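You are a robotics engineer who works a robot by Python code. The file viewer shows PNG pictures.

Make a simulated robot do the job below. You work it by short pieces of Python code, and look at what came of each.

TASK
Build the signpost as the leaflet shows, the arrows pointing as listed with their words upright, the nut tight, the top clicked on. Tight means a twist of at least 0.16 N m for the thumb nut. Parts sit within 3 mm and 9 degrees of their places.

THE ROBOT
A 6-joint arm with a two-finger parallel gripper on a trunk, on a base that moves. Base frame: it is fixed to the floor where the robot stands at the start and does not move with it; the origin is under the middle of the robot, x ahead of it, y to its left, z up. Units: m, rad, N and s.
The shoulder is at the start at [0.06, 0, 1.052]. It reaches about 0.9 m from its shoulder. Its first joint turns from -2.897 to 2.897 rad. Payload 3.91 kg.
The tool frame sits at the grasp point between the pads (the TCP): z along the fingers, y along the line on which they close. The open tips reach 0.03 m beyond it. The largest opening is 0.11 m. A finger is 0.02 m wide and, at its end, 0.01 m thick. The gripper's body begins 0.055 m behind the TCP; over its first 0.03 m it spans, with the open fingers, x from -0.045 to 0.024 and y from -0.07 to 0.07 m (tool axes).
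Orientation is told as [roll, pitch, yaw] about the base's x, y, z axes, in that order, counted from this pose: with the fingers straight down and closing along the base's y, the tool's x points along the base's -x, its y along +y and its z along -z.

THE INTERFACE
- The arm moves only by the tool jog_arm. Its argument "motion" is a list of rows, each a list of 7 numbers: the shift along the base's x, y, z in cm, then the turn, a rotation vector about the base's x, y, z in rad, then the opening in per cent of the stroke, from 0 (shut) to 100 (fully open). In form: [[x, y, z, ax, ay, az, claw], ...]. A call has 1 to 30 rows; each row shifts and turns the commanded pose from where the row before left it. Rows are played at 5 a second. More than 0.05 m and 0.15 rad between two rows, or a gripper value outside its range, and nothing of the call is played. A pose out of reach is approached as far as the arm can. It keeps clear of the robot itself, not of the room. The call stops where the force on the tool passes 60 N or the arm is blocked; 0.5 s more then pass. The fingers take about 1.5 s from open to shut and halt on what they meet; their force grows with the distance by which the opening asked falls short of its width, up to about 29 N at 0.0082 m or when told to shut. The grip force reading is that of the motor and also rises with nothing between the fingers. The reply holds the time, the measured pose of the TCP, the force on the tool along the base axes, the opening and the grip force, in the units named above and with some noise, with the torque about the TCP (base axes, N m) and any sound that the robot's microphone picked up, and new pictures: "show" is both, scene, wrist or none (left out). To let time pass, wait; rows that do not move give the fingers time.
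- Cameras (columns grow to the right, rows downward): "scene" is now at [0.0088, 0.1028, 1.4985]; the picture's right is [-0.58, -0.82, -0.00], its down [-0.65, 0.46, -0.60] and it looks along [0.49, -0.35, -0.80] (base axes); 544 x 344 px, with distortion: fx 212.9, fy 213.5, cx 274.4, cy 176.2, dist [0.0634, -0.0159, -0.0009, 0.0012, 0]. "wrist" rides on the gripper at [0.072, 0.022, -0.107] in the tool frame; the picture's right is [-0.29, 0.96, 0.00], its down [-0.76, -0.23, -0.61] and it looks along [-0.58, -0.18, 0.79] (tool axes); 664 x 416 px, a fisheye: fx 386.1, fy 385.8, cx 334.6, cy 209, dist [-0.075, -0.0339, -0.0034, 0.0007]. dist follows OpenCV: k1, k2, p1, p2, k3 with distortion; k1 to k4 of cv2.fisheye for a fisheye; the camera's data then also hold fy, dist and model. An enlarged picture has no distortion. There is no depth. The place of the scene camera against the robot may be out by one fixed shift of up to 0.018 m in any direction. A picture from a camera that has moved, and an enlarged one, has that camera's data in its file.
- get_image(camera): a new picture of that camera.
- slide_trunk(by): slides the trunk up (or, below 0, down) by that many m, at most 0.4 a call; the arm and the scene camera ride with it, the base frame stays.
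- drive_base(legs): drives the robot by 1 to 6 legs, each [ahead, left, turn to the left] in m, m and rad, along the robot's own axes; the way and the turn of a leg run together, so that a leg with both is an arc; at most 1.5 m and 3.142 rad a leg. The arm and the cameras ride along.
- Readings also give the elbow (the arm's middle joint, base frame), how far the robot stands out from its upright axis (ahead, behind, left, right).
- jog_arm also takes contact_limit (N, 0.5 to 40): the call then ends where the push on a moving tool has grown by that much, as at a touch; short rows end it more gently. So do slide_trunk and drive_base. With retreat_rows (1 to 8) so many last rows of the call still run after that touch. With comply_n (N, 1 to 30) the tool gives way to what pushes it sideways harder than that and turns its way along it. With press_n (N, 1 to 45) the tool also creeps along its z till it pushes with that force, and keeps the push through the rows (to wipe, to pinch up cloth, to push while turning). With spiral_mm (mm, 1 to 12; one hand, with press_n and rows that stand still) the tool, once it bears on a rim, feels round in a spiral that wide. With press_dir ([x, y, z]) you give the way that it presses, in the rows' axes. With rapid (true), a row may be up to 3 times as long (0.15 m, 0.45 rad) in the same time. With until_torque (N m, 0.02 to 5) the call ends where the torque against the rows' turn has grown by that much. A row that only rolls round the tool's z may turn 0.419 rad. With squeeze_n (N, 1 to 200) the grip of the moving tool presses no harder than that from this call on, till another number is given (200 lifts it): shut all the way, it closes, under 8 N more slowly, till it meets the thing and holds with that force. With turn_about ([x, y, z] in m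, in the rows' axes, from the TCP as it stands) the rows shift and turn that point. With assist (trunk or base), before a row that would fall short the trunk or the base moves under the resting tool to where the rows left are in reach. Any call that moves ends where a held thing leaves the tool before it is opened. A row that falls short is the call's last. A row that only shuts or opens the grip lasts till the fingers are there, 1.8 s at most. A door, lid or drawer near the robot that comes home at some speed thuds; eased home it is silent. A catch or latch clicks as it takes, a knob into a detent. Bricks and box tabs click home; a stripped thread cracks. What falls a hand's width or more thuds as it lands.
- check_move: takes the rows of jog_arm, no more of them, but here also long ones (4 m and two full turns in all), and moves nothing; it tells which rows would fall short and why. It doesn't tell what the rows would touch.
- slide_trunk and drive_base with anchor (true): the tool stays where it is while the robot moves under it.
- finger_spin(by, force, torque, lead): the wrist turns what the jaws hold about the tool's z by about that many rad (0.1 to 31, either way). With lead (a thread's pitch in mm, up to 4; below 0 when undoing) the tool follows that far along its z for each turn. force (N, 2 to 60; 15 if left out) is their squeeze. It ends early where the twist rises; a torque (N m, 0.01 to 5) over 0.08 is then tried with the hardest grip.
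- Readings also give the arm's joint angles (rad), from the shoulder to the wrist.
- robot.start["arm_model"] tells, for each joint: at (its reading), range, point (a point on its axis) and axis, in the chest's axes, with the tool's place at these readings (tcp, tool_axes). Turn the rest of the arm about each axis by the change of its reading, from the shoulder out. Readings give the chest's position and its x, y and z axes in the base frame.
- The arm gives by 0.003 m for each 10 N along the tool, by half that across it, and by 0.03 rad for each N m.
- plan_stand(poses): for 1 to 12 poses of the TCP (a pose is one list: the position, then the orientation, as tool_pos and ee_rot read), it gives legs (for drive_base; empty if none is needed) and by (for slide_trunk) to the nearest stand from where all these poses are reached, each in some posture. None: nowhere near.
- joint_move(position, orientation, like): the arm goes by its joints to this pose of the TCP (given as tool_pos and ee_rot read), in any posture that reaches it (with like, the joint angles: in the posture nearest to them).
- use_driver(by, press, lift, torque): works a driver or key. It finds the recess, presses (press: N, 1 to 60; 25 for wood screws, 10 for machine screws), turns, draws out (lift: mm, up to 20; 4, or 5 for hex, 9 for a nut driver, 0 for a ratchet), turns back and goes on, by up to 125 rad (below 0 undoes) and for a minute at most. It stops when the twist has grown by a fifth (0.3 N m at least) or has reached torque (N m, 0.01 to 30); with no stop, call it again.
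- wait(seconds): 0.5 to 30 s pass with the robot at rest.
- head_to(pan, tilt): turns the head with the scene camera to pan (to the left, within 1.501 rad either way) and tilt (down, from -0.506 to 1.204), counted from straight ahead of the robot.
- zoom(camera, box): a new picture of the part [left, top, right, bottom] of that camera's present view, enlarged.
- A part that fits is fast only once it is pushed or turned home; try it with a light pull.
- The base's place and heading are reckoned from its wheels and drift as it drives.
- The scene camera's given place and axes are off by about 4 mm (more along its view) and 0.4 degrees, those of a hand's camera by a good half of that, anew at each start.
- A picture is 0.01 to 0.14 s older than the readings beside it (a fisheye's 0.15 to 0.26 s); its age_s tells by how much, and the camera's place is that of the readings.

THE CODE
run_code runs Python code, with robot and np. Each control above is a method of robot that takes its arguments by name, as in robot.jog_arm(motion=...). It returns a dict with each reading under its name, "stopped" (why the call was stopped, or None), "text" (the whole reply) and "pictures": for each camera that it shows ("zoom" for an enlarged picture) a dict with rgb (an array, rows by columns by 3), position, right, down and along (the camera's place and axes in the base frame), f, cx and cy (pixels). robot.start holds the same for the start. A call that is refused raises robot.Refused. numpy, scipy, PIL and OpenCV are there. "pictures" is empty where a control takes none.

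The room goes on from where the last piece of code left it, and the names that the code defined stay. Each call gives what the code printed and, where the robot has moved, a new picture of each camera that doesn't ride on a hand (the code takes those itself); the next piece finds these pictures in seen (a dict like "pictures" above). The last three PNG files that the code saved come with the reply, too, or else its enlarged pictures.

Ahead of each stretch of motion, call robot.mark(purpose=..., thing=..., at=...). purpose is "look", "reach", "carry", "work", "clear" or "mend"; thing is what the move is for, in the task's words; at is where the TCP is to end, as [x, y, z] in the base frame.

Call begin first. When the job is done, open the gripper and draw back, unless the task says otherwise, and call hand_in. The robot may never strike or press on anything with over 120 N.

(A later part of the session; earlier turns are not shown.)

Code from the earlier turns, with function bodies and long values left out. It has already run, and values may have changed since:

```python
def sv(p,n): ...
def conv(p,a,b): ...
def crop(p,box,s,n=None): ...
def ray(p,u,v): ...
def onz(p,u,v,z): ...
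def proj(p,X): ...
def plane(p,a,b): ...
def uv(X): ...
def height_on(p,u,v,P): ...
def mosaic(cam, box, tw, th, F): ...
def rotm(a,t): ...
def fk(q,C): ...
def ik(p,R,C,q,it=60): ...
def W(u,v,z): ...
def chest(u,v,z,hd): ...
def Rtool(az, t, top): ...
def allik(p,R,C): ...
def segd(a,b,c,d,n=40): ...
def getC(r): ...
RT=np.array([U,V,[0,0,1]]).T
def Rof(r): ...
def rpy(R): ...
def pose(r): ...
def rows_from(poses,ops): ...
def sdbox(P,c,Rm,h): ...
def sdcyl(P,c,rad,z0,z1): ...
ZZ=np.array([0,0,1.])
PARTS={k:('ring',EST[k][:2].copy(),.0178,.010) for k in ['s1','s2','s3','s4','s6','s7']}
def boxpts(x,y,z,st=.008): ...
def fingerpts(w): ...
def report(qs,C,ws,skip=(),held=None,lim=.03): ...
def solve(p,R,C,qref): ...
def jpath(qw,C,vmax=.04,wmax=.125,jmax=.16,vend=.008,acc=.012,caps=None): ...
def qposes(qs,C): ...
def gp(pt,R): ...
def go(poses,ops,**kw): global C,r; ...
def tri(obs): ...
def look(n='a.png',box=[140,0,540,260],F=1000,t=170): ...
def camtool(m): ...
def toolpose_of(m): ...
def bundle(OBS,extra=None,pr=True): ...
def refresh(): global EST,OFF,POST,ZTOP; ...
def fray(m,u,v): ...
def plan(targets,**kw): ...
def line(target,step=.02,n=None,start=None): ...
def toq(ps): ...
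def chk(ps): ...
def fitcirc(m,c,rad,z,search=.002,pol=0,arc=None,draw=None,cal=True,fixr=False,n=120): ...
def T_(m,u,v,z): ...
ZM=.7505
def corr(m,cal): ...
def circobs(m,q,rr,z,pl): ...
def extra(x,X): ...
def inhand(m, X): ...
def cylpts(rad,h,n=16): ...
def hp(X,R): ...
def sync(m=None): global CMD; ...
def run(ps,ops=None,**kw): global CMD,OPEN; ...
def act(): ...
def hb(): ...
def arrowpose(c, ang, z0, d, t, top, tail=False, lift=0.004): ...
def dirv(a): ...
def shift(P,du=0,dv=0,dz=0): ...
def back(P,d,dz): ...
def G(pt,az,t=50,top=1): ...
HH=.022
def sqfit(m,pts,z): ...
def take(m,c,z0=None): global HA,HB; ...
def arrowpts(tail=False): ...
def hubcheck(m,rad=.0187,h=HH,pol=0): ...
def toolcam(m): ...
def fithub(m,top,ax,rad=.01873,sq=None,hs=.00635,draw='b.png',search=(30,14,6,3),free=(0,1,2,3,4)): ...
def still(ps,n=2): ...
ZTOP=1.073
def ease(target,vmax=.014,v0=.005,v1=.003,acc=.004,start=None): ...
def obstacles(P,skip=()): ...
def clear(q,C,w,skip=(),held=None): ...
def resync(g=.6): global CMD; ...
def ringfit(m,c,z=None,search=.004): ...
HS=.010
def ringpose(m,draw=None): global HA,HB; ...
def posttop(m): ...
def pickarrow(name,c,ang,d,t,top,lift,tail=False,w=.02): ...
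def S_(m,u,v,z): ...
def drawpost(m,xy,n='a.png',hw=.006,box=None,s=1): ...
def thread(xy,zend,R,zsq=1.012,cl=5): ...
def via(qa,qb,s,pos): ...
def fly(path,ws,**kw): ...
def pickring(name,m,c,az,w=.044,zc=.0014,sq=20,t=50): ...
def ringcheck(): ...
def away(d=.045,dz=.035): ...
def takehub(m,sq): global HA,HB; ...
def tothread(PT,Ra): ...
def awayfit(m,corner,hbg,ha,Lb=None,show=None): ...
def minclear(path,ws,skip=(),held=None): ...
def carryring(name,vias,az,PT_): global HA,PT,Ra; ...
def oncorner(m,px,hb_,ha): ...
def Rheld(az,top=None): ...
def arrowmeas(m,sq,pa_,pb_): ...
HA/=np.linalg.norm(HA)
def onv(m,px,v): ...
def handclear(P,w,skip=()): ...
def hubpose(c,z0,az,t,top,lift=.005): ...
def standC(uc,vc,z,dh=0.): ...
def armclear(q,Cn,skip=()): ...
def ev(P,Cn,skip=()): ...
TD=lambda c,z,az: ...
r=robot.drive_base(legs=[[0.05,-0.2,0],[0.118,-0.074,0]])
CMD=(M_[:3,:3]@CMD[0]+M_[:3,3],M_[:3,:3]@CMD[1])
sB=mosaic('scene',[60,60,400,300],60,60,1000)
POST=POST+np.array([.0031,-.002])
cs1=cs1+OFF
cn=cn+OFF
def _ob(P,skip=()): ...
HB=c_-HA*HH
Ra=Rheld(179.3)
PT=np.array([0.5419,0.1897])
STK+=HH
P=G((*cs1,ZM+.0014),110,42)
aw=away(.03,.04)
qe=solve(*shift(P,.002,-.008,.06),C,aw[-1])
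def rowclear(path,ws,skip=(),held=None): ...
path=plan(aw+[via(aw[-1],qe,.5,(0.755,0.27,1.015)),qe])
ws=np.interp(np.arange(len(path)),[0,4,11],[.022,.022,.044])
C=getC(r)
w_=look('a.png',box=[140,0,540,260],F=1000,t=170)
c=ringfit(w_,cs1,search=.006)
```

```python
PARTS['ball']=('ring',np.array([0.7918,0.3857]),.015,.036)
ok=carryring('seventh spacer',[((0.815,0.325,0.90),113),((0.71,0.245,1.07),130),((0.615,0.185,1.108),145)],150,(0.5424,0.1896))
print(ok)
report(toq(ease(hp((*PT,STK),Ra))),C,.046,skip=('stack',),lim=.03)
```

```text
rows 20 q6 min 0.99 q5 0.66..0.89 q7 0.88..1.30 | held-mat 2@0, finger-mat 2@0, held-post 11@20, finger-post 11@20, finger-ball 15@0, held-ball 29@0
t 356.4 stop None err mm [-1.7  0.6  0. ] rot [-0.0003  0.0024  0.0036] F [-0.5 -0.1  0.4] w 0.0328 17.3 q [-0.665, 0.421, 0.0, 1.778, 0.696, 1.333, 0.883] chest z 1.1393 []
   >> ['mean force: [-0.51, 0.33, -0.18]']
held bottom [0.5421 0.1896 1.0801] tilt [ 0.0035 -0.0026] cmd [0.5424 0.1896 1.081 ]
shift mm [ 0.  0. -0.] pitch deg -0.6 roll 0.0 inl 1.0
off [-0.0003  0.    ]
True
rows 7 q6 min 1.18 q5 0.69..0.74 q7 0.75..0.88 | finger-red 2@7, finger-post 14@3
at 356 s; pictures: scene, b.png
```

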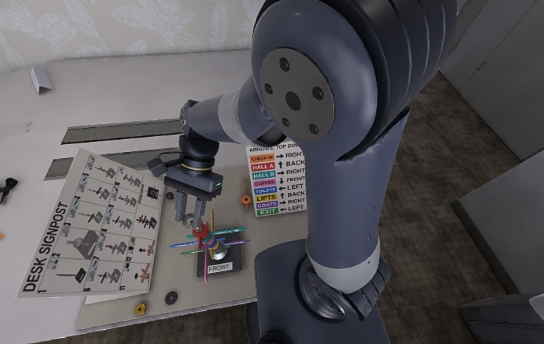

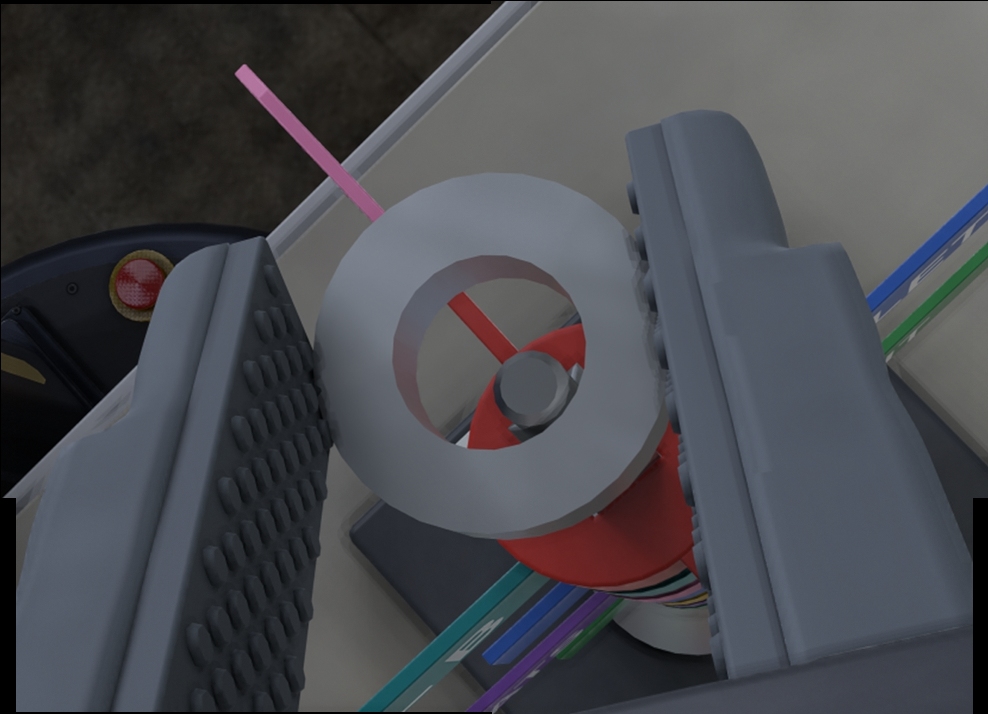

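```python
mb=look('b.png',box=[230,90,450,250],F=1600,t=110)
cp=T_(mb,529,387,ZTOP);print(cp)
PT=cp[:2]+np.array([.0002,0])
ok=thread(PT,STK+.0003,Ra,zsq=STK+.0003)
print(ok)
m=look('b.png',box=[200,60,480,260],F=1300,t=140)
print(ringpose(m))
```

```text
[0.54357724 0.18994666 1.073     ]
t 360.2 stop None err mm [-1.3  2.2  1.2] rot [-0.0011  0.004   0.003 ] F [-1.2 -1.8  0.1] w 0.0328 17.0 q [-0.663, 0.572, 0.0, 1.822, 0.737, 1.189, 0.749] chest z 1.1393 []
held bottom [0.5422 0.1904 1.0131] tilt [0.0047 0.    ] cmd [0.5438 0.1899 1.0128]
True
shift mm [-0.1 -0.   0.2] pitch deg 2.3 roll 0.1 inl 0.82
(array([-0.00387479,  0.00038835,  0.02315943]), array([ 0.63917114,  0.00141143, -0.76906324]))
at 360 s; pictures: scene, b.png
```

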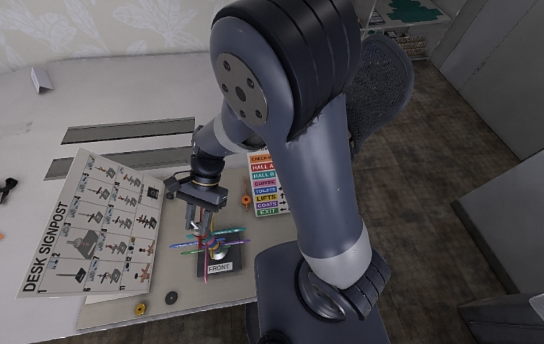

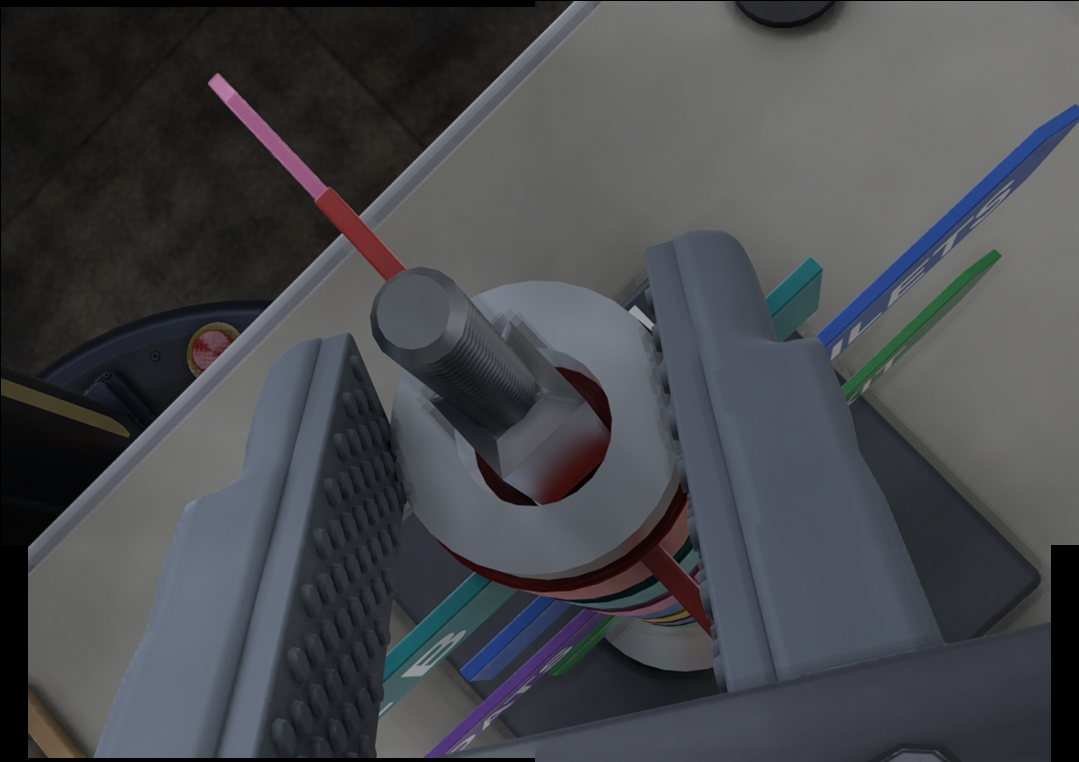

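```python
robot.mark(purpose='clear',thing='seventh spacer',at=CMD[0].tolist())
resync(.6);t=shift(CMD,0,0,-.0015);run([CMD,t,t],[0,.048])
STK+=HS;PARTS['stack']=('stack',POST,.019,STK);print(STK)
co=S_(sB,918,643,ZM+HH)[:2];print(co,PARTS['orange'])
def bladeclear(P,w,c,ang):
    p,R=P;Q=(fingerpts(w)@R.T+p)@RT;Rm=rotm(ZZ,ang)
    dense=np.concatenate([Q[i]+np.linspace(0,1,6)[:,None]*(Q[i+12]-Q[i]) for i in range(len(Q)-12)])
    return sdbox(dense,np.r_[c,ZM+.011]+Rm[:,0]*.037,Rm,np.array([.082,.002,.011])).min()
for az in (-130,-137,-145,-152):
  for t_ in (27,33):
    P=hubpose(co,ZM,az,t_,1,lift=.004);print(az,t_,ev(P,C),handclear(P,.05,('orange','mat','listfoot')),handclear(P,.05,('orange','mat')),'blade %.1f'%(1000*bladeclear(P,.036,co,0)))
```

```text
t 360.9 stop None err mm [-0.1  0.7  1.9] rot [-0.0012  0.0024  0.0016] F [-1.2 -0.1 -0.3] w 0.0477 0.0 q [-0.663, 0.574, 0.0, 1.82, 0.735, 1.189, 0.75] chest z 1.1393 []
1.0225000000000002
[0.72660009 0.07830581] ('arrow', array([0.72435617, 0.0798283 ]), np.float64(-0.0045593151600709005), None)
-130 27 [-0.58, 1.3, 1.26, -0.15, 1.04, -0.18] wristj-list 38 (np.float64(0.03638468668281587), 'cam-list') (np.float64(0.007738913738841987), 'finger-listfoot') blade -1.8
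-130 33 [-0.59, 1.35, 1.16, -0.16, 1.19, -0.17] fore-list 48 (np.float64(0.040756758725029284), 'cam-list') (np.float64(0.008282865375207261), 'finger-listfoot') blade -1.8
-137 27 [-0.55, 1.3, 1.25, -0.1, 1.05, -0.12] fore-list 30 (np.float64(0.032093816946868046), 'wrist-list') (np.float64(0.005647184153697894), 'finger-listfoot') blade -0.3
-137 33 [-0.56, 1.36, 1.15, -0.11, 1.21, -0.12] fore-list 35 (np.float64(0.040506013717412796), 'cam-list') (np.float64(0.006386109943732177), 'finger-listfoot') blade -1.5
-145 27 [-0.53, 1.3, 1.24, -0.04, 1.06, -0.05] fore-list 18 (np.float64(0.025886208373352475), 'wrist-list') (np.float64(0.004570971065675228), 'finger-listfoot') blade 2.5
-145 33 [-0.53, 1.36, 1.14, -0.04, 1.22, -0.05] fore-list 21 (np.float64(0.039909031996966375), 'cam-list') (np.float64(0.005322235790528998), 'finger-listfoot') blade 1.3
-152 27 [-0.5, 1.3, 1.24, 0.01, 1.06, 0.01] fore-list 7 (np.float64(0.020161944225301077), 'wrist-list') (np.float64(0.0027187738904827646), 'finger-listfoot') blade 5.4
-152 33 [-0.5, 1.36, 1.13, 0.01, 1.22, 0.01] fore-list 8 (np.float64(0.03461277793573181), 'body-listback') (np.float64(0.0024565417505756915), 'finger-listfoot') blade 4.3
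at 361 s; pictures: scene
```

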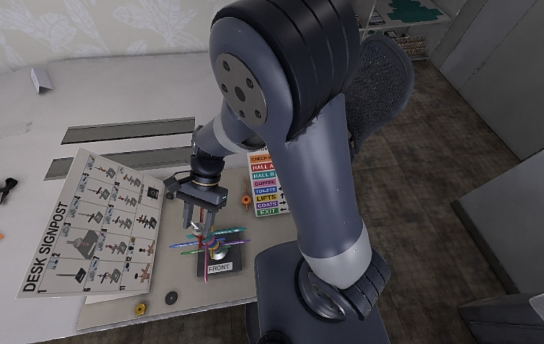

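```python
for s_ in (0,.002,.003,.004):
    P=hubpose(co+dirv(-142)*s_,ZM,-142,28,1,lift=.005);print(s_,ev(P,C),handclear(P,.05,('orange','mat')),'blade %.1f'%(1000*bladeclear(P,.036,co,0)))
PARTS['orange']=('arrow',co.copy(),0.,None)
P=hubpose(co+dirv(-142)*.002,ZM,-142,28,1,lift=.005)
aw=away(.035,.035)
qe=solve(*shift(P,.006,.005,.06),C,aw[-1])
for vs in ([(.4,(0.675,0.135,1.06)),(.72,(0.735,0.11,0.95))],[(.4,(0.68,0.14,1.07)),(.75,(0.745,0.115,0.95))]):
    path=plan(aw+[via(aw[-1],qe,s,p) for s,p in vs]+[qe])
    ws=np.interp(np.arange(len(path)),[0,4,11],[.048,.048,.05])
    rowclear(path,ws)
print([uv(p).round(3).tolist() for p,R in qposes(path,C)])
```

```text
0 [-0.54, 1.31, 1.23, -0.06, 1.09, -0.08] fore-list 23 (np.float64(0.005985652834975116), 'finger-listfoot') blade 1.2
0.002 [-0.54, 1.31, 1.24, -0.06, 1.08, -0.08] fore-list 23 (np.float64(0.005727518453464068), 'finger-listfoot') blade 2.4
0.003 [-0.54, 1.31, 1.24, -0.06, 1.08, -0.08] fore-list 23 (np.float64(0.005523692330067173), 'finger-listfoot') blade 2.9
0.004 [-0.54, 1.3, 1.24, -0.06, 1.08, -0.08] fore-list 22 (np.float64(0.004919466813630652), 'finger-listfoot') blade 3.2
['finger-red 3', 'finger-stack 6', 'finger-post 17', 'finger-post 36', 'finger-red 38', 'finger-red 33', 'finger-red 27', 'finger-red 26', 'finger-red 37', 'body-list 28', 'body-list 15', 'body-list 3', 'body-list 7', 'body-list 17', 'body-list 21']
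['finger-red 3', 'finger-stack 6', 'finger-post 17', 'finger-post 37', 'finger-red 42', 'finger-red 40', 'finger-red 34', 'finger-red 30', 'finger-red 39', 'body-list 34', 'body-list 22', 'body-list 8', 'body-list 7', 'body-list 17', 'body-list 21']
[[0.554, 0.184, 1.041], [0.562, 0.179, 1.05], [0.577, 0.17, 1.068], [0.602, 0.161, 1.083], [0.626, 0.154, 1.084], [0.65, 0.148, 1.082], [0.673, 0.142, 1.074], [0.697, 0.136, 1.056], [0.72, 0.132, 1.026], [0.737, 0.126, 0.992], [0.745, 0.117, 0.955], [0.745, 0.105, 0.918], [0.744, 0.097, 0.884], [0.742, 0.092, 0.86], [0.741, 0.09, 0.847]]
at 361 s; pictures: none, as the robot has not moved
```

```python
qe=solve(*shift(P,.004,.016,.055),C,aw[-1])
for vs in ([(.35,(0.685,0.155,1.075)),(.75,(0.745,0.148,0.95))],):
    path=plan(aw+[via(aw[-1],qe,s,p) for s,p in vs]+[qe])
    ws=np.interp(np.arange(len(path)),[0,4,11],[.048,.048,.05])
    rowclear(path,ws)
Pp=shift(P,.004,.016,.055)
ps=ease(shift(P,0,0,.022),start=Pp)+line(P,.004,start=shift(P,0,0,.022))[1:]
qs_=[solve(*p_,C,qe) for p_ in ps];rowclear(qs_,.05,skip=('mat',))
```

```text
['finger-red 3', 'finger-stack 6', 'finger-post 18', 'finger-post 37', 'finger-red 46', 'finger-red 42', 'finger-red 37', 'finger-red 29', 'finger-red 39', 'finger-red 55', 'body-list 49', 'body-list 33', 'body-list 27', 'body-list 28', 'body-list 28']
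['body-list 28', 'body-list 28', 'finger-orange 24', 'finger-orange 15', 'finger-orange 9', 'finger-orange 7', 'finger-orange 5', 'finger-orange 5', 'finger-orange 5', 'finger-orange 5', 'finger-orange 5', 'finger-orange 5']
at 361 s; pictures: none, as the robot has not moved
```

```python
robot.mark(purpose='reach',thing='orange CHECK-IN arrow',at=P[0].tolist())
fly(path,ws);C=getC(r)
w_=look('a.png',box=[140,0,540,280],F=1000,t=170)
```

```text
t 364.2 stop None err mm [ 1.1 -0.7 -0.1] rot [-0.0003 -0.0011  0.001 ] F [0.9 0.3 0.4] w 0.0495 0.1 q [-0.557, 1.196, 0.0, 1.251, -0.049, 1.18, -0.07] chest z 1.1391 []
   >> ['mean force: [-0.51, -0.34, -0.43]']
at 364 s; pictures: scene, a.png
```

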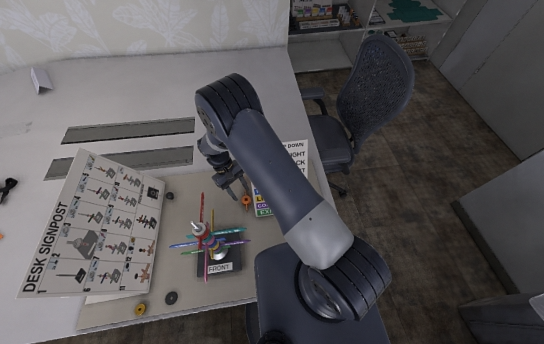

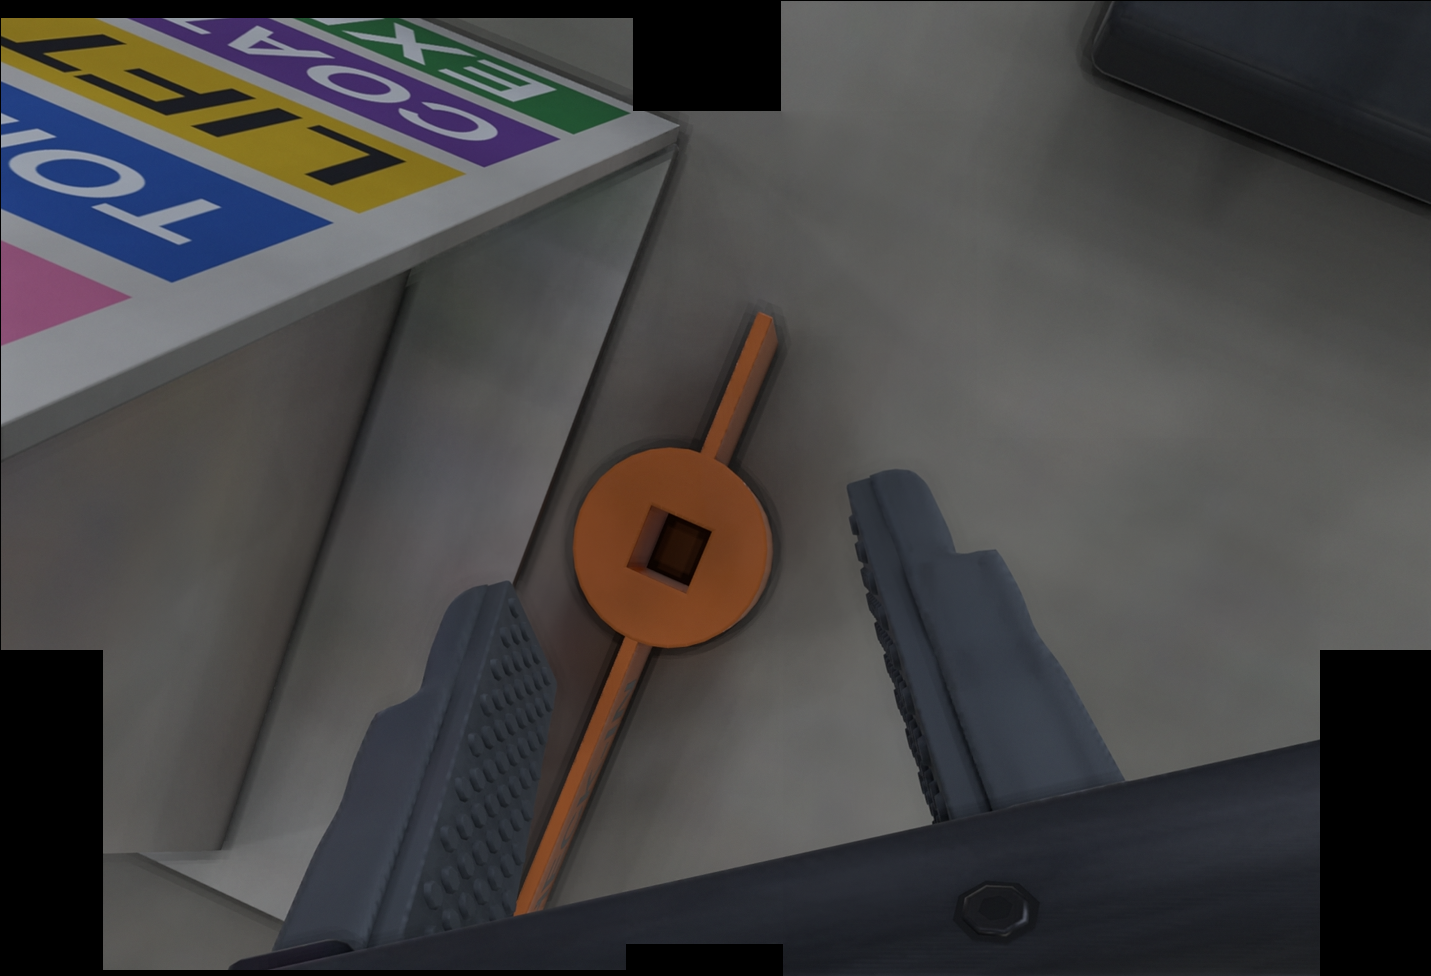

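```python
cg,an,dz=arrowmeas(w_,[(651,505),(712,532),(687,594),(626,567)],(764,316),(524,905))
print(T_(w_,678,145,ZM+.003),T_(w_,515,578,ZM+.003))
PARTS['orange']=('arrow',cg.copy(),np.radians(an),None)
AZO=-142+an
P=hubpose(cg+dirv(AZO)*.002,ZM+dz,AZO,28,1,lift=.005);resync(.6)
ps=ease(shift(P,0,0,.022),vmax=.014,v0=.008,v1=.005);ps+=line(P,.004,start=ps[-1])[1:]
rowclear(toq(ps),.05,skip=('mat',))
run(still(ps,1),.05,contact_limit=3)
if not r['stopped']:
    run([CMD]*4,0.0,squeeze_n=200);del PARTS['orange']
m=look('a.png',box=[200,60,480,280],F=1300,t=140)
```

```text
[0.72804069 0.07964876] -0.4792150581780943 dz 0.0002871692225743424 [0.0126 0.0127 0.0126 0.0129]
[0.6564149  0.04907711 0.7535    ] [0.74716919 0.04814325 0.7535    ]
['body-list 29', 'finger-orange 29', 'finger-orange 19', 'finger-orange 11', 'finger-orange 7', 'finger-orange 5', 'finger-orange 5', 'finger-orange 5', 'finger-orange 5', 'finger-orange 5', 'finger-orange 5']
t 367.2 stop None err mm [-0.5  0.4  0.8] rot [-0.0014  0.0018 -0.0032] F [ 0.2 -0.3  0.2] w 0.0495 0.2 q [-0.538, 1.306, 0.0, 1.236, -0.058, 1.089, -0.07] chest z 1.1391 []
t 368.2 stop None err mm [-2.   0.7  1.1] rot [ 0.0047  0.004  -0.0034] F [-1.4  2.2  2.3] w 0.0366 28.5 q [-0.536, 1.304, 0.0, 1.237, -0.052, 1.087, -0.075] chest z 1.1392 []
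   >> ['mean force: [-0.31, 0.6, 0.71]']
at 368 s; pictures: scene, a.png
```

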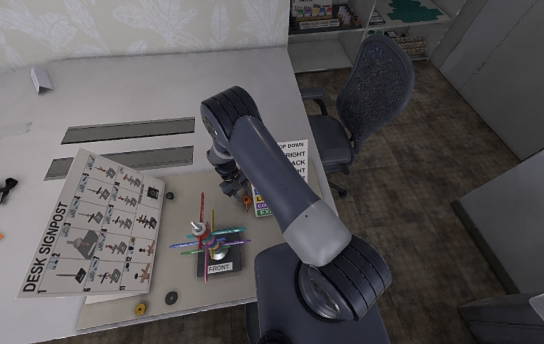

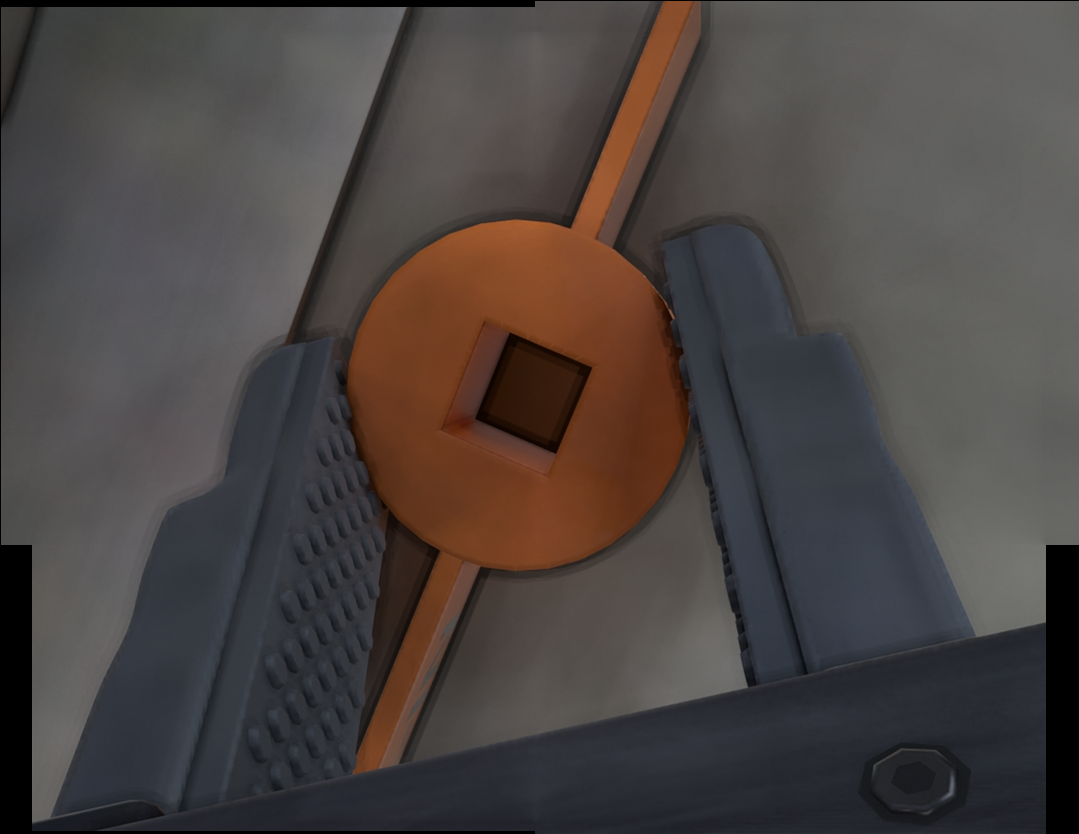

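```python
cg2,sd=sqfit(m,[(484,321),(595,367),(551,476),(441,429)],ZM+HH+dz);print(cg2,sd)
take(m,cg2,ZM+dz);HA=np.array([HA[0],0,HA[2]]);HA/=np.linalg.norm(HA)
c_,a_=fithub(m,HB+HA*HH,HA,draw='b.png',search=(8,4,3));print(c_,HB+HA*HH)
HB=c_-HA*HH
d=T_(m,369,770,ZM+HH)-T_(m,676,3,ZM+HH);ang=np.degrees(np.arctan2(d[1],d[0]));print('blade',ang)
p,R=toolpose_of(m);HD=R.T@W(*d);HD-=HA*(HD@HA);HD/=np.linalg.norm(HD)
def Rblade(a):
    R=Rheld(0);b=RT.T@R@HD;return rotm(ZZ,np.radians(a)-np.arctan2(b[1],b[0]))@R
held=np.r_[cylpts(.019,.022),[HB+HD*s+HA*z for s in np.linspace(-.045,.119,18) for z in (0,.022)]]
Ra=Rblade(-90.6);PT=np.array([0.5432,0.1899])
tg=[shift(CMD,0,.002,.03),hp((0.732,0.115,0.86),Rblade(0)),hp((0.73,0.14,0.98),Rblade(-5)),hp((0.69,0.155,1.085),Rblade(-35)),hp((0.61,0.175,1.108),Rblade(-78)),hp((PT[0]+.016,PT[1]-.004,ZTOP+.022),Ra),hp((*PT,ZTOP+.008),Ra)]
path=plan(tg,vmax=.034,acc=.006,vend=.004)
rowclear(path,.037,held=held,skip=('mat',))
report(toq(ease(hp((*PT,STK),Ra),start=tg[-1])),C,.05,skip=('stack',),lim=.04)
```

```text
[0.72786176 0.08016613] [0.0125 0.0129 0.0126 0.0131]
in hand [-0.0081  0.0004  0.0383] [ 0.4715  0.0061 -0.8818]
shift mm [-0.1 -0.1  0.2] pitch deg -0.5 roll -0.6 inl 0.94
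[0.00223879 0.00029828 0.01903306] [0.00230568 0.0004212  0.01887454]
blade -0.03856618344718653
['finger-listfoot 9', 'held-listfoot 12', 'held-listfoot 19', 'wristj-list 27', 'body-list 26', 'body-list 24', 'body-list 31', 'body-list 40', 'body-red 53', 'held-red 53', 'held-red 44', 'held-red 35', 'held-red 41', 'held-red 56', 'held-red 74', 'held-red 89', 'held-post 90', 'held-post 84', 'held-post 77', 'held-post 65', 'held-post 54', 'held-post 42', 'held-post 30', 'held-post 20', 'held-post 12', 'held-post 7']
rows 6 q6 min 0.87 q5 0.58..0.66 q7 1.25..1.39 | finger-post 16@5, finger-red 17@6
at 368 s; pictures: b.png
```

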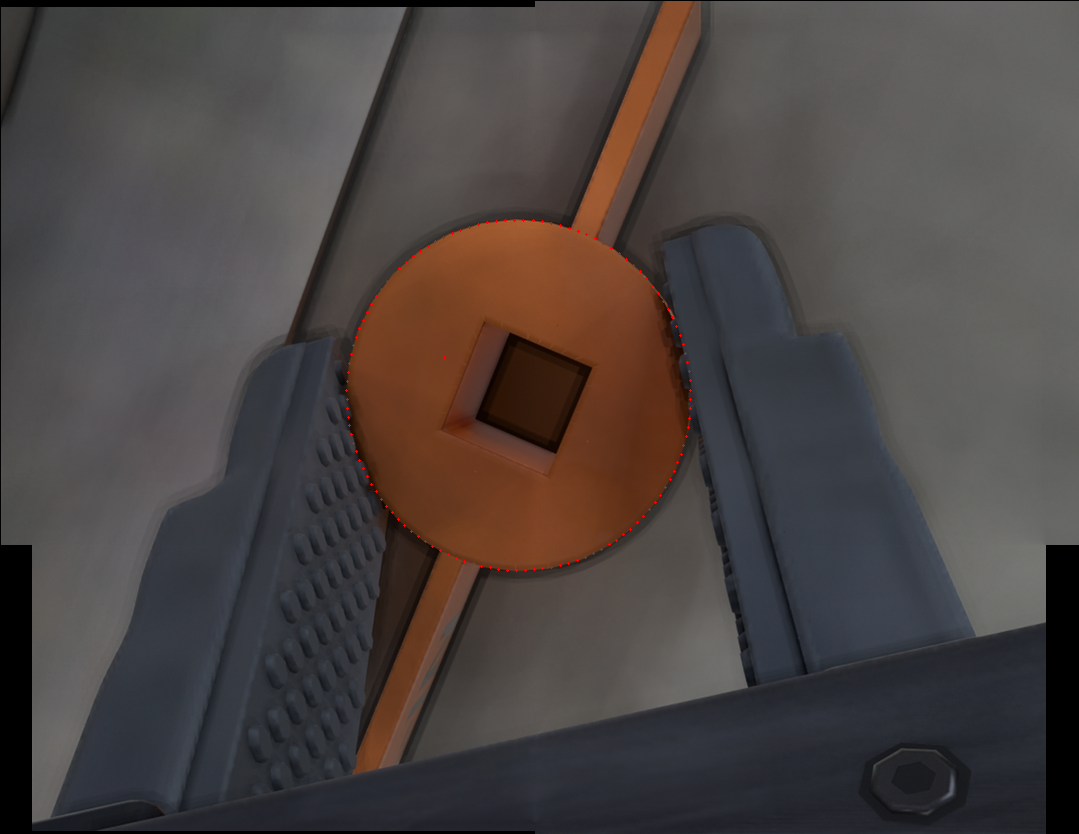

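```python
robot.mark(purpose='carry',thing='orange CHECK-IN arrow onto the post, pointing right',at=hp((*PT,STK),Ra)[0].tolist())
fly(path,0.0);C=getC(r);hb()
m=look('a.png',box=[200,60,480,280],F=1300,t=140)
c_,a_=fithub(m,HB+HA*HH,HA,draw=None,search=(8,4,3))
```

```text
t 373.7 stop None err mm [-3.3 -0.7  0.8] rot [ 0.0008  0.0006 -0.0024] F [-0.7  0.7 -0.3] w 0.0366 28.8 q [-0.763, 0.211, 0.0, 1.908, 0.578, 1.033, 1.393] chest z 1.1402 []
   >> ['mean force: [0.48, 0.64, 0.07]']
held bottom [0.5417 0.1893 1.0818] tilt [-0.0005 -0.0032] cmd [0.5432 0.1899 1.081 ]
shift mm [-0.  0.  0.] pitch deg -0.3 roll -0.7 inl 0.94
at 374 s; pictures: scene, a.png
```

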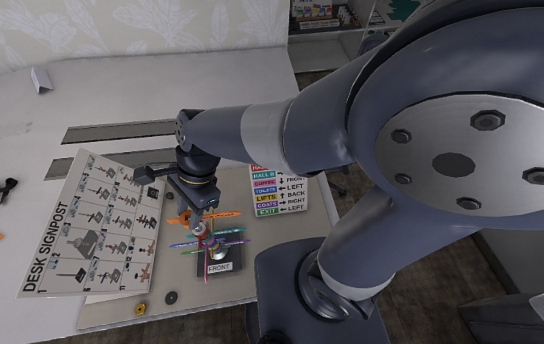

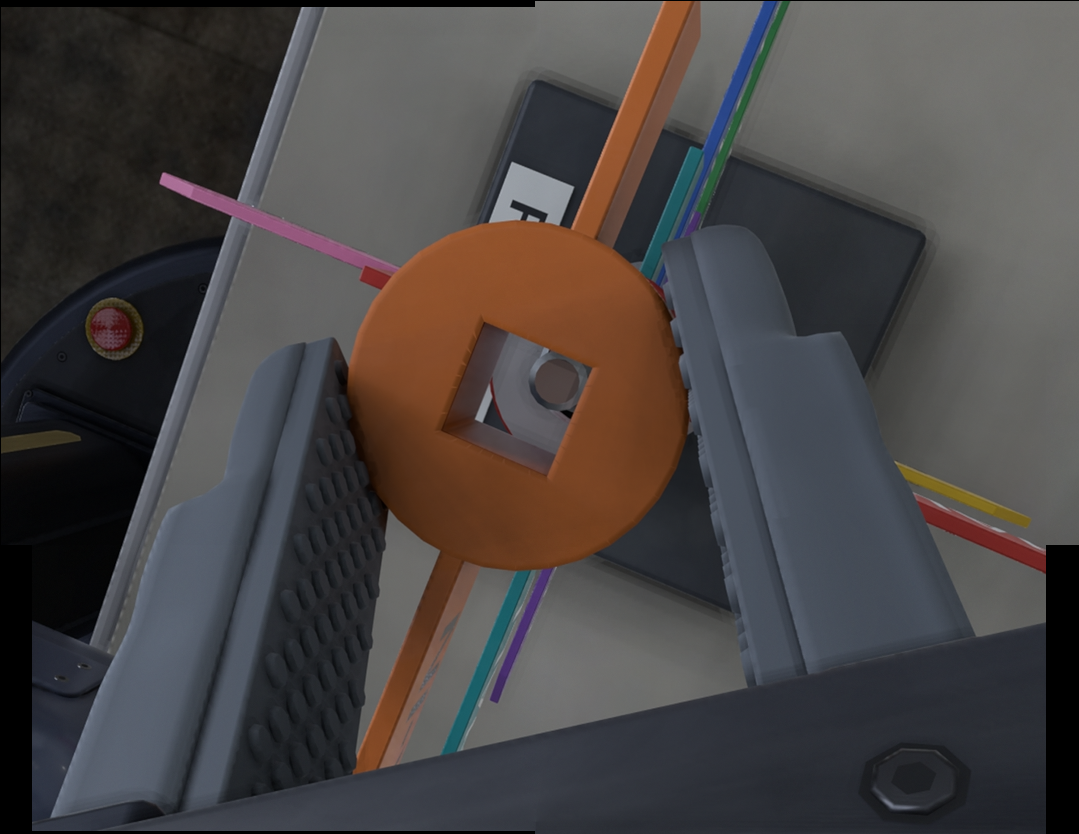

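```python
cp=T_(m,557,382,ZTOP);print(cp)
d=T_(m,451,753,.9795)-T_(m,695,150,.9795);print('teal',np.degrees(np.arctan2(d[1],d[0])))
d=T_(m,369,770,1.104)-T_(m,676,3,1.104);print('orange',np.degrees(np.arctan2(d[1],d[0])))
p,R=toolpose_of(m);off=cp[:2]-uv(p+R@HB)[:2];print(off)
PT=PT+off*.7
tothread(PT,Ra)
m=look('a.png',box=[250,110,410,240],F=2000,t=90);cp=posttop(m)
p,R=toolpose_of(m);print(uv(p+R@(HB+HA*HH)),uv(p+R@HB))
```

```text
[0.54278298 0.19052986 1.073     ]
teal -90.18513734741357
orange -90.6413591226313
[0.00108298 0.00122986]
t 375.7 stop None err mm [-3.5 -1.3  1.7] rot [-0.0003  0.002  -0.0015] F [ 0.5  0.5 -1. ] w 0.0366 29.0 q [-0.764, 0.274, 0.0, 1.943, 0.613, 0.953, 1.33] chest z 1.1402 []
   >> ['mean force: [0.34, -0.12, -0.59]']
held bottom [0.5419 0.1908 1.0529] tilt [ 0.001  -0.0023] cmd [0.544  0.1908 1.051 ]
post top [0.5429 0.1906] 0.0035 0.81
[0.5419 0.1907 1.0749] [0.5419 0.1908 1.0529]
at 376 s; pictures: scene, a.png
```

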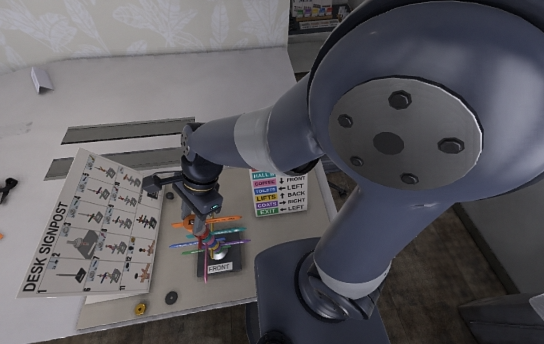

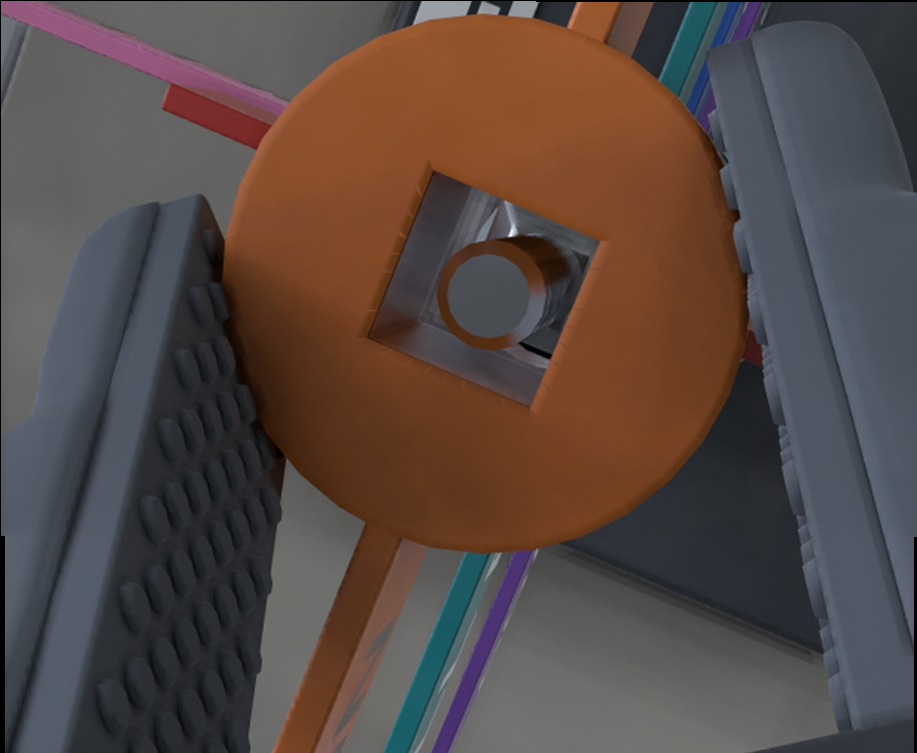

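```python
print(T_(m,488,296,ZTOP))
PT=PT+np.array([.0003,-.0004])
ok=thread(PT,STK-.001,Ra,zsq=STK-.001)
print(ok)
m=look('a.png',box=[200,60,480,280],F=1300,t=140)
c_,a_=fithub(m,HB+HA*HH,HA,draw=None,search=(8,4,3))
```

```text
[0.5423041  0.19029144 1.073     ]
t 377.8 stop None err mm [-2.2  0.9  2.2] rot [-0.0003  0.002   0.0005] F [ 0.6 -0.5  0.4] w 0.0366 28.7 q [-0.763, 0.344, 0.0, 1.974, 0.66, 0.873, 1.251] chest z 1.1402 []
held bottom [0.5429 0.1909 1.0227] tilt [-0.0007 -0.0024] cmd [0.5443 0.1904 1.0215]
True
shift mm [-0.   0.   0.1] pitch deg 0.2 roll -0.5 inl 0.96
at 378 s; pictures: scene, a.png
```

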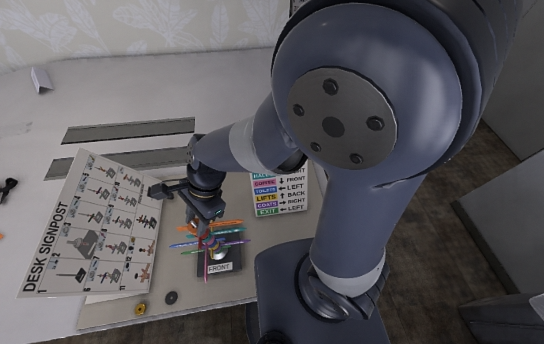

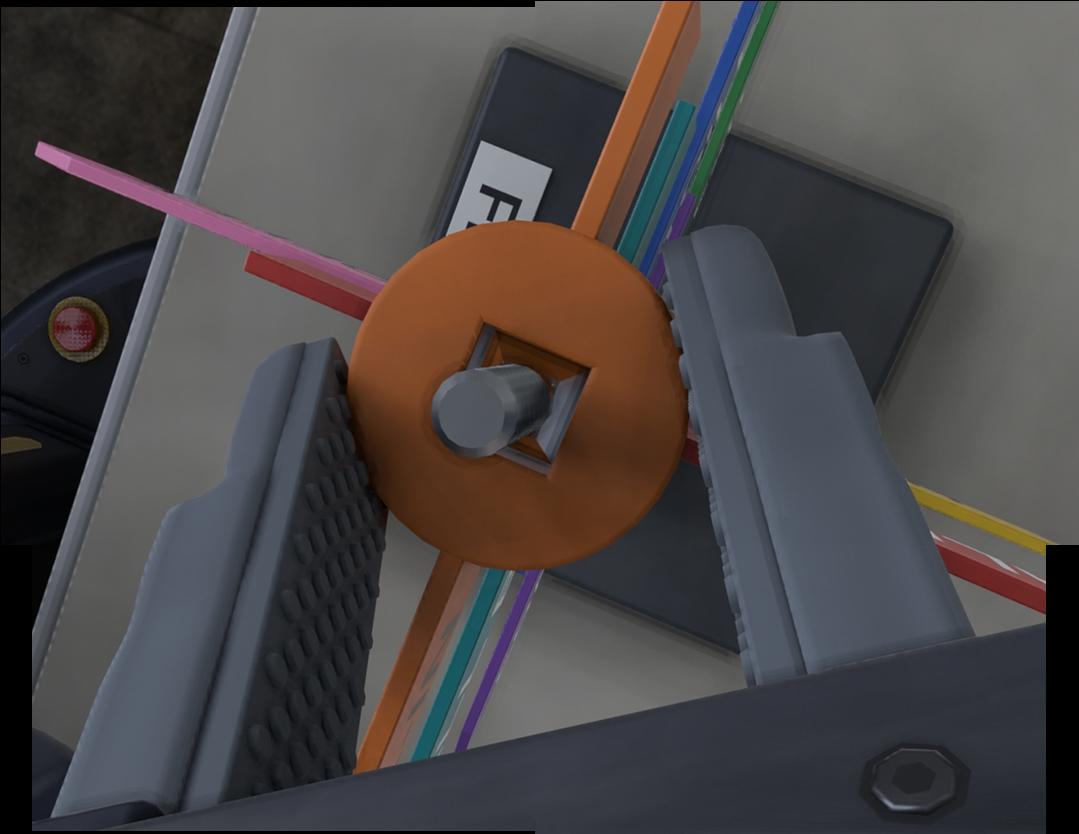

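```python
robot.mark(purpose='clear',thing='orange CHECK-IN arrow',at=CMD[0].tolist())
resync(.6);t=shift(CMD,0,0,-.0015);run([CMD,t,t],[0,.05])
POST[:]=[0.5428,0.1903]
PARTS['orange']=('arrow',POST.copy(),-np.pi/2,STK);STK+=HH;PARTS['stack']=('stack',POST,.019,STK);print(STK)
sD=mosaic('scene',[120,280,190,325],35,35,2600);sv(sD,'a.png')
cw=np.array([0.4238,0.3478])
for az in (100,120,135,150,165,180,200,225,270,315,360):
    Pw=TD(cw,ZM+.031,az);Pn=TD(cn,ZM+.032,az)
    print(az,'washer',ev(Pw,C),handclear(Pw,.05,('washer','mat')),'| nut',ev(Pn,C),handclear(Pn,.042,('washer','nut','mat')))
```

```text
t 378.5 stop None err mm [-1.1  0.2  1.7] rot [-0.0025  0.0018 -0.0019] F [0.  0.9 0.1] w 0.0506 0.1 q [-0.763, 0.347, 0.0, 1.976, 0.66, 0.869, 1.25] chest z 1.1402 []
1.0445000000000002
100 washer [-1.47, 1.22, 1.42, -0.0, 0.51, 2.87] wristj-blue 66 (np.float64(0.03990631704548781), 'cam-leaflet') | nut [-1.51, 1.33, 1.06, -0.0, 0.75, 2.91] wristj-leaflet 50 (np.float64(-0.0009658406774864224), 'body-leaflet')
120 washer [-1.47, 1.22, 1.42, -0.0, 0.51, 2.52] wristj-blue 66 (np.float64(0.042596439759076024), 'finger-leaflet') | nut [-1.51, 1.33, 1.06, -0.0, 0.75, 2.57] wristj-leaflet 50 (np.float64(-0.0025240702518532776), 'body-leaflet')
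135 washer [-1.47, 1.22, 1.42, -0.0, 0.51, 2.26] wristj-blue 66 (np.float64(0.03731755273149975), 'finger-leaflet') | nut [-1.51, 1.33, 1.06, -0.0, 0.75, 2.3] wristj-leaflet 50 (np.float64(-0.00204365561125163), 'body-leaflet')
150 washer [-1.47, 1.22, 1.42, -0.0, 0.51, 2.0] wristj-blue 66 (np.float64(0.03639048492197118), 'finger-leaflet') | nut [-1.51, 1.33, 1.06, -0.0, 0.75, 2.04] wristj-leaflet 50 (np.float64(-0.001870939696457764), 'body-leaflet')
165 washer [-1.47, 1.22, 1.42, -0.0, 0.51, 1.73] wristj-blue 66 (np.float64(0.03518251467835752), 'finger-nut') | nut [-1.51, 1.33, 1.06, -0.0, 0.75, 1.78] wristj-leaflet 50 (np.float64(0.001547456508013606), 'body-leaflet')
180 washer [-1.47, 1.22, 1.42, -0.0, 0.51, 1.47] wristj-blue 66 (np.float64(0.0347826042188099), 'finger-nut') | nut [-1.51, 1.33, 1.06, -0.0, 0.75, 1.52] wristj-leaflet 50 (np.float64(0.013421161675113528), 'body-leaflet')
200 washer [-1.47, 1.22, 1.42, -0.0, 0.51, 1.12] wristj-blue 66 (np.float64(0.03492696469988764), 'finger-nut') | nut [-1.51, 1.33, 1.06, -0.0, 0.75, 1.17] wristj-leaflet 50 (np.float64(0.003366145475808745), 'body-leaflet')
225 washer [-1.47, 1.22, 1.42, -0.0, 0.51, 0.69] wristj-blue 66 (np.float64(0.03744942491898798), 'finger-nut') | nut [-1.51, 1.33, 1.06, -0.0, 0.75, 0.73] wristj-leaflet 50 (np.float64(0.0062590676889901515), 'body-leaflet')
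270 washer [-1.47, 1.22, 1.42, -0.0, 0.51, -0.1] wristj-blue 66 (np.float64(0.05884116416499258), 'finger-leaflet') | nut [-1.51, 1.33, 1.06, -0.0, 0.75, -0.05] wristj-leaflet 50 (np.float64(0.00012781954887217117), 'finger-leaflet')
315 washer [-1.47, 1.22, 1.42, -0.0, 0.51, -0.88] wristj-blue 66 (np.float64(0.03731755273149975), 'finger-leaflet') | nut [-1.51, 1.33, 1.06, -0.0, 0.75, -0.84] wristj-leaflet 50 (np.float64(-0.00204365561125163), 'body-leaflet')
360 washer [-1.47, 1.22, 1.42, -0.0, 0.51, -1.67] wristj-blue 66 (np.float64(0.017110347792059853), 'cam-blue') | nut [-1.51, 1.33, 1.06, -0.0, 0.75, -1.62] wristj-leaflet 50 (np.float64(0.01599999999999993), 'body-leaflet')
at 378 s; pictures: scene, a.png
```

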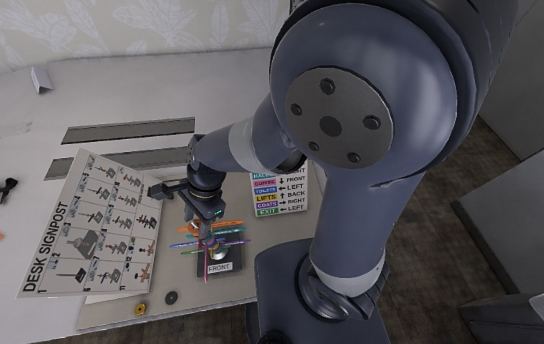

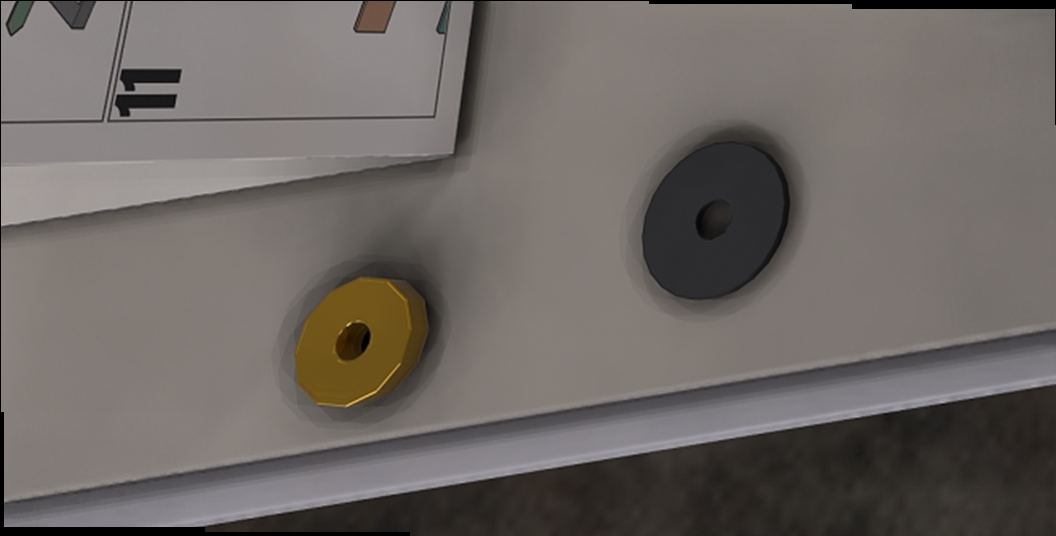

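```python
print(S_(sD,714,219,ZM+.003),S_(sD,352,341,ZM+.01),S_(sD,454,154,ZM+.003))
Pw=TD(cw,ZM+.031,170)
aw=[solve(*shift(CMD,.004,-.003,.03),C,ik(*CMD,C,r['joint angles'])[0])]
qa=solve(*shift(CMD,.0,.003,.07),C,aw[0])
qe=solve(*shift(Pw,0,0,.055),C,qa)
path=plan(aw+[qa,via(qa,qe,.3,(0.485,0.255,1.115)),via(qa,qe,.7,(0.435,0.33,0.97)),qe])
ws=np.full(len(path),.05)
rowclear(path,ws);print(np.round(path[::3],2))
```

```text
[0.42312288 0.34736828 0.7535    ] [0.40769471 0.43702762 0.7605    ] [0.4499796 0.4198753 0.7535   ]
['finger-orange 4', 'finger-orange 3', 'finger-post 14', 'finger-post 28', 'finger-post 35', 'finger-orange 54', 'finger-orange 70', 'body-post 76', 'body-orange 77', 'body-orange 72', 'body-orange 80', 'body-orange 90', 'body-blue 84', 'body-blue 76', 'finger-leaflet 66', 'finger-washer 53']
[[-0.76  0.35  0.    1.98  0.67  0.86  1.24]
 [-0.77  0.21  0.    1.88  0.57  1.05  1.42]
 [-1.15  0.33  0.    1.73  0.34  1.02  1.7 ]
 [-1.34  0.62  0.    1.63  0.21  0.87  1.72]
 [-1.43  0.9   0.    1.53  0.08  0.7   1.7 ]
 [-1.47  1.08  0.    1.47 -0.    0.59  1.65]]
at 378 s; pictures: none, as the robot has not moved
```

```python
robot.mark(purpose='reach',thing='washer',at=Pw[0].tolist())
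fly(path,ws);C=getC(r)
w_=look('a.png',box=[200,60,620,300],F=1000,t=170)
```

```text
t 381.9 stop None err mm [-2.4  1.4  1.6] rot [-0.0002 -0.001   0.0002] F [-0.1 -0.1  0.3] w 0.0506 0.1 q [-1.466, 1.075, 0.0, 1.471, 0.002, 0.593, 1.648] chest z 1.1396 []
   >> ['mean force: [-0.29, 0.27, -0.2]']
at 382 s; pictures: scene, a.png
```

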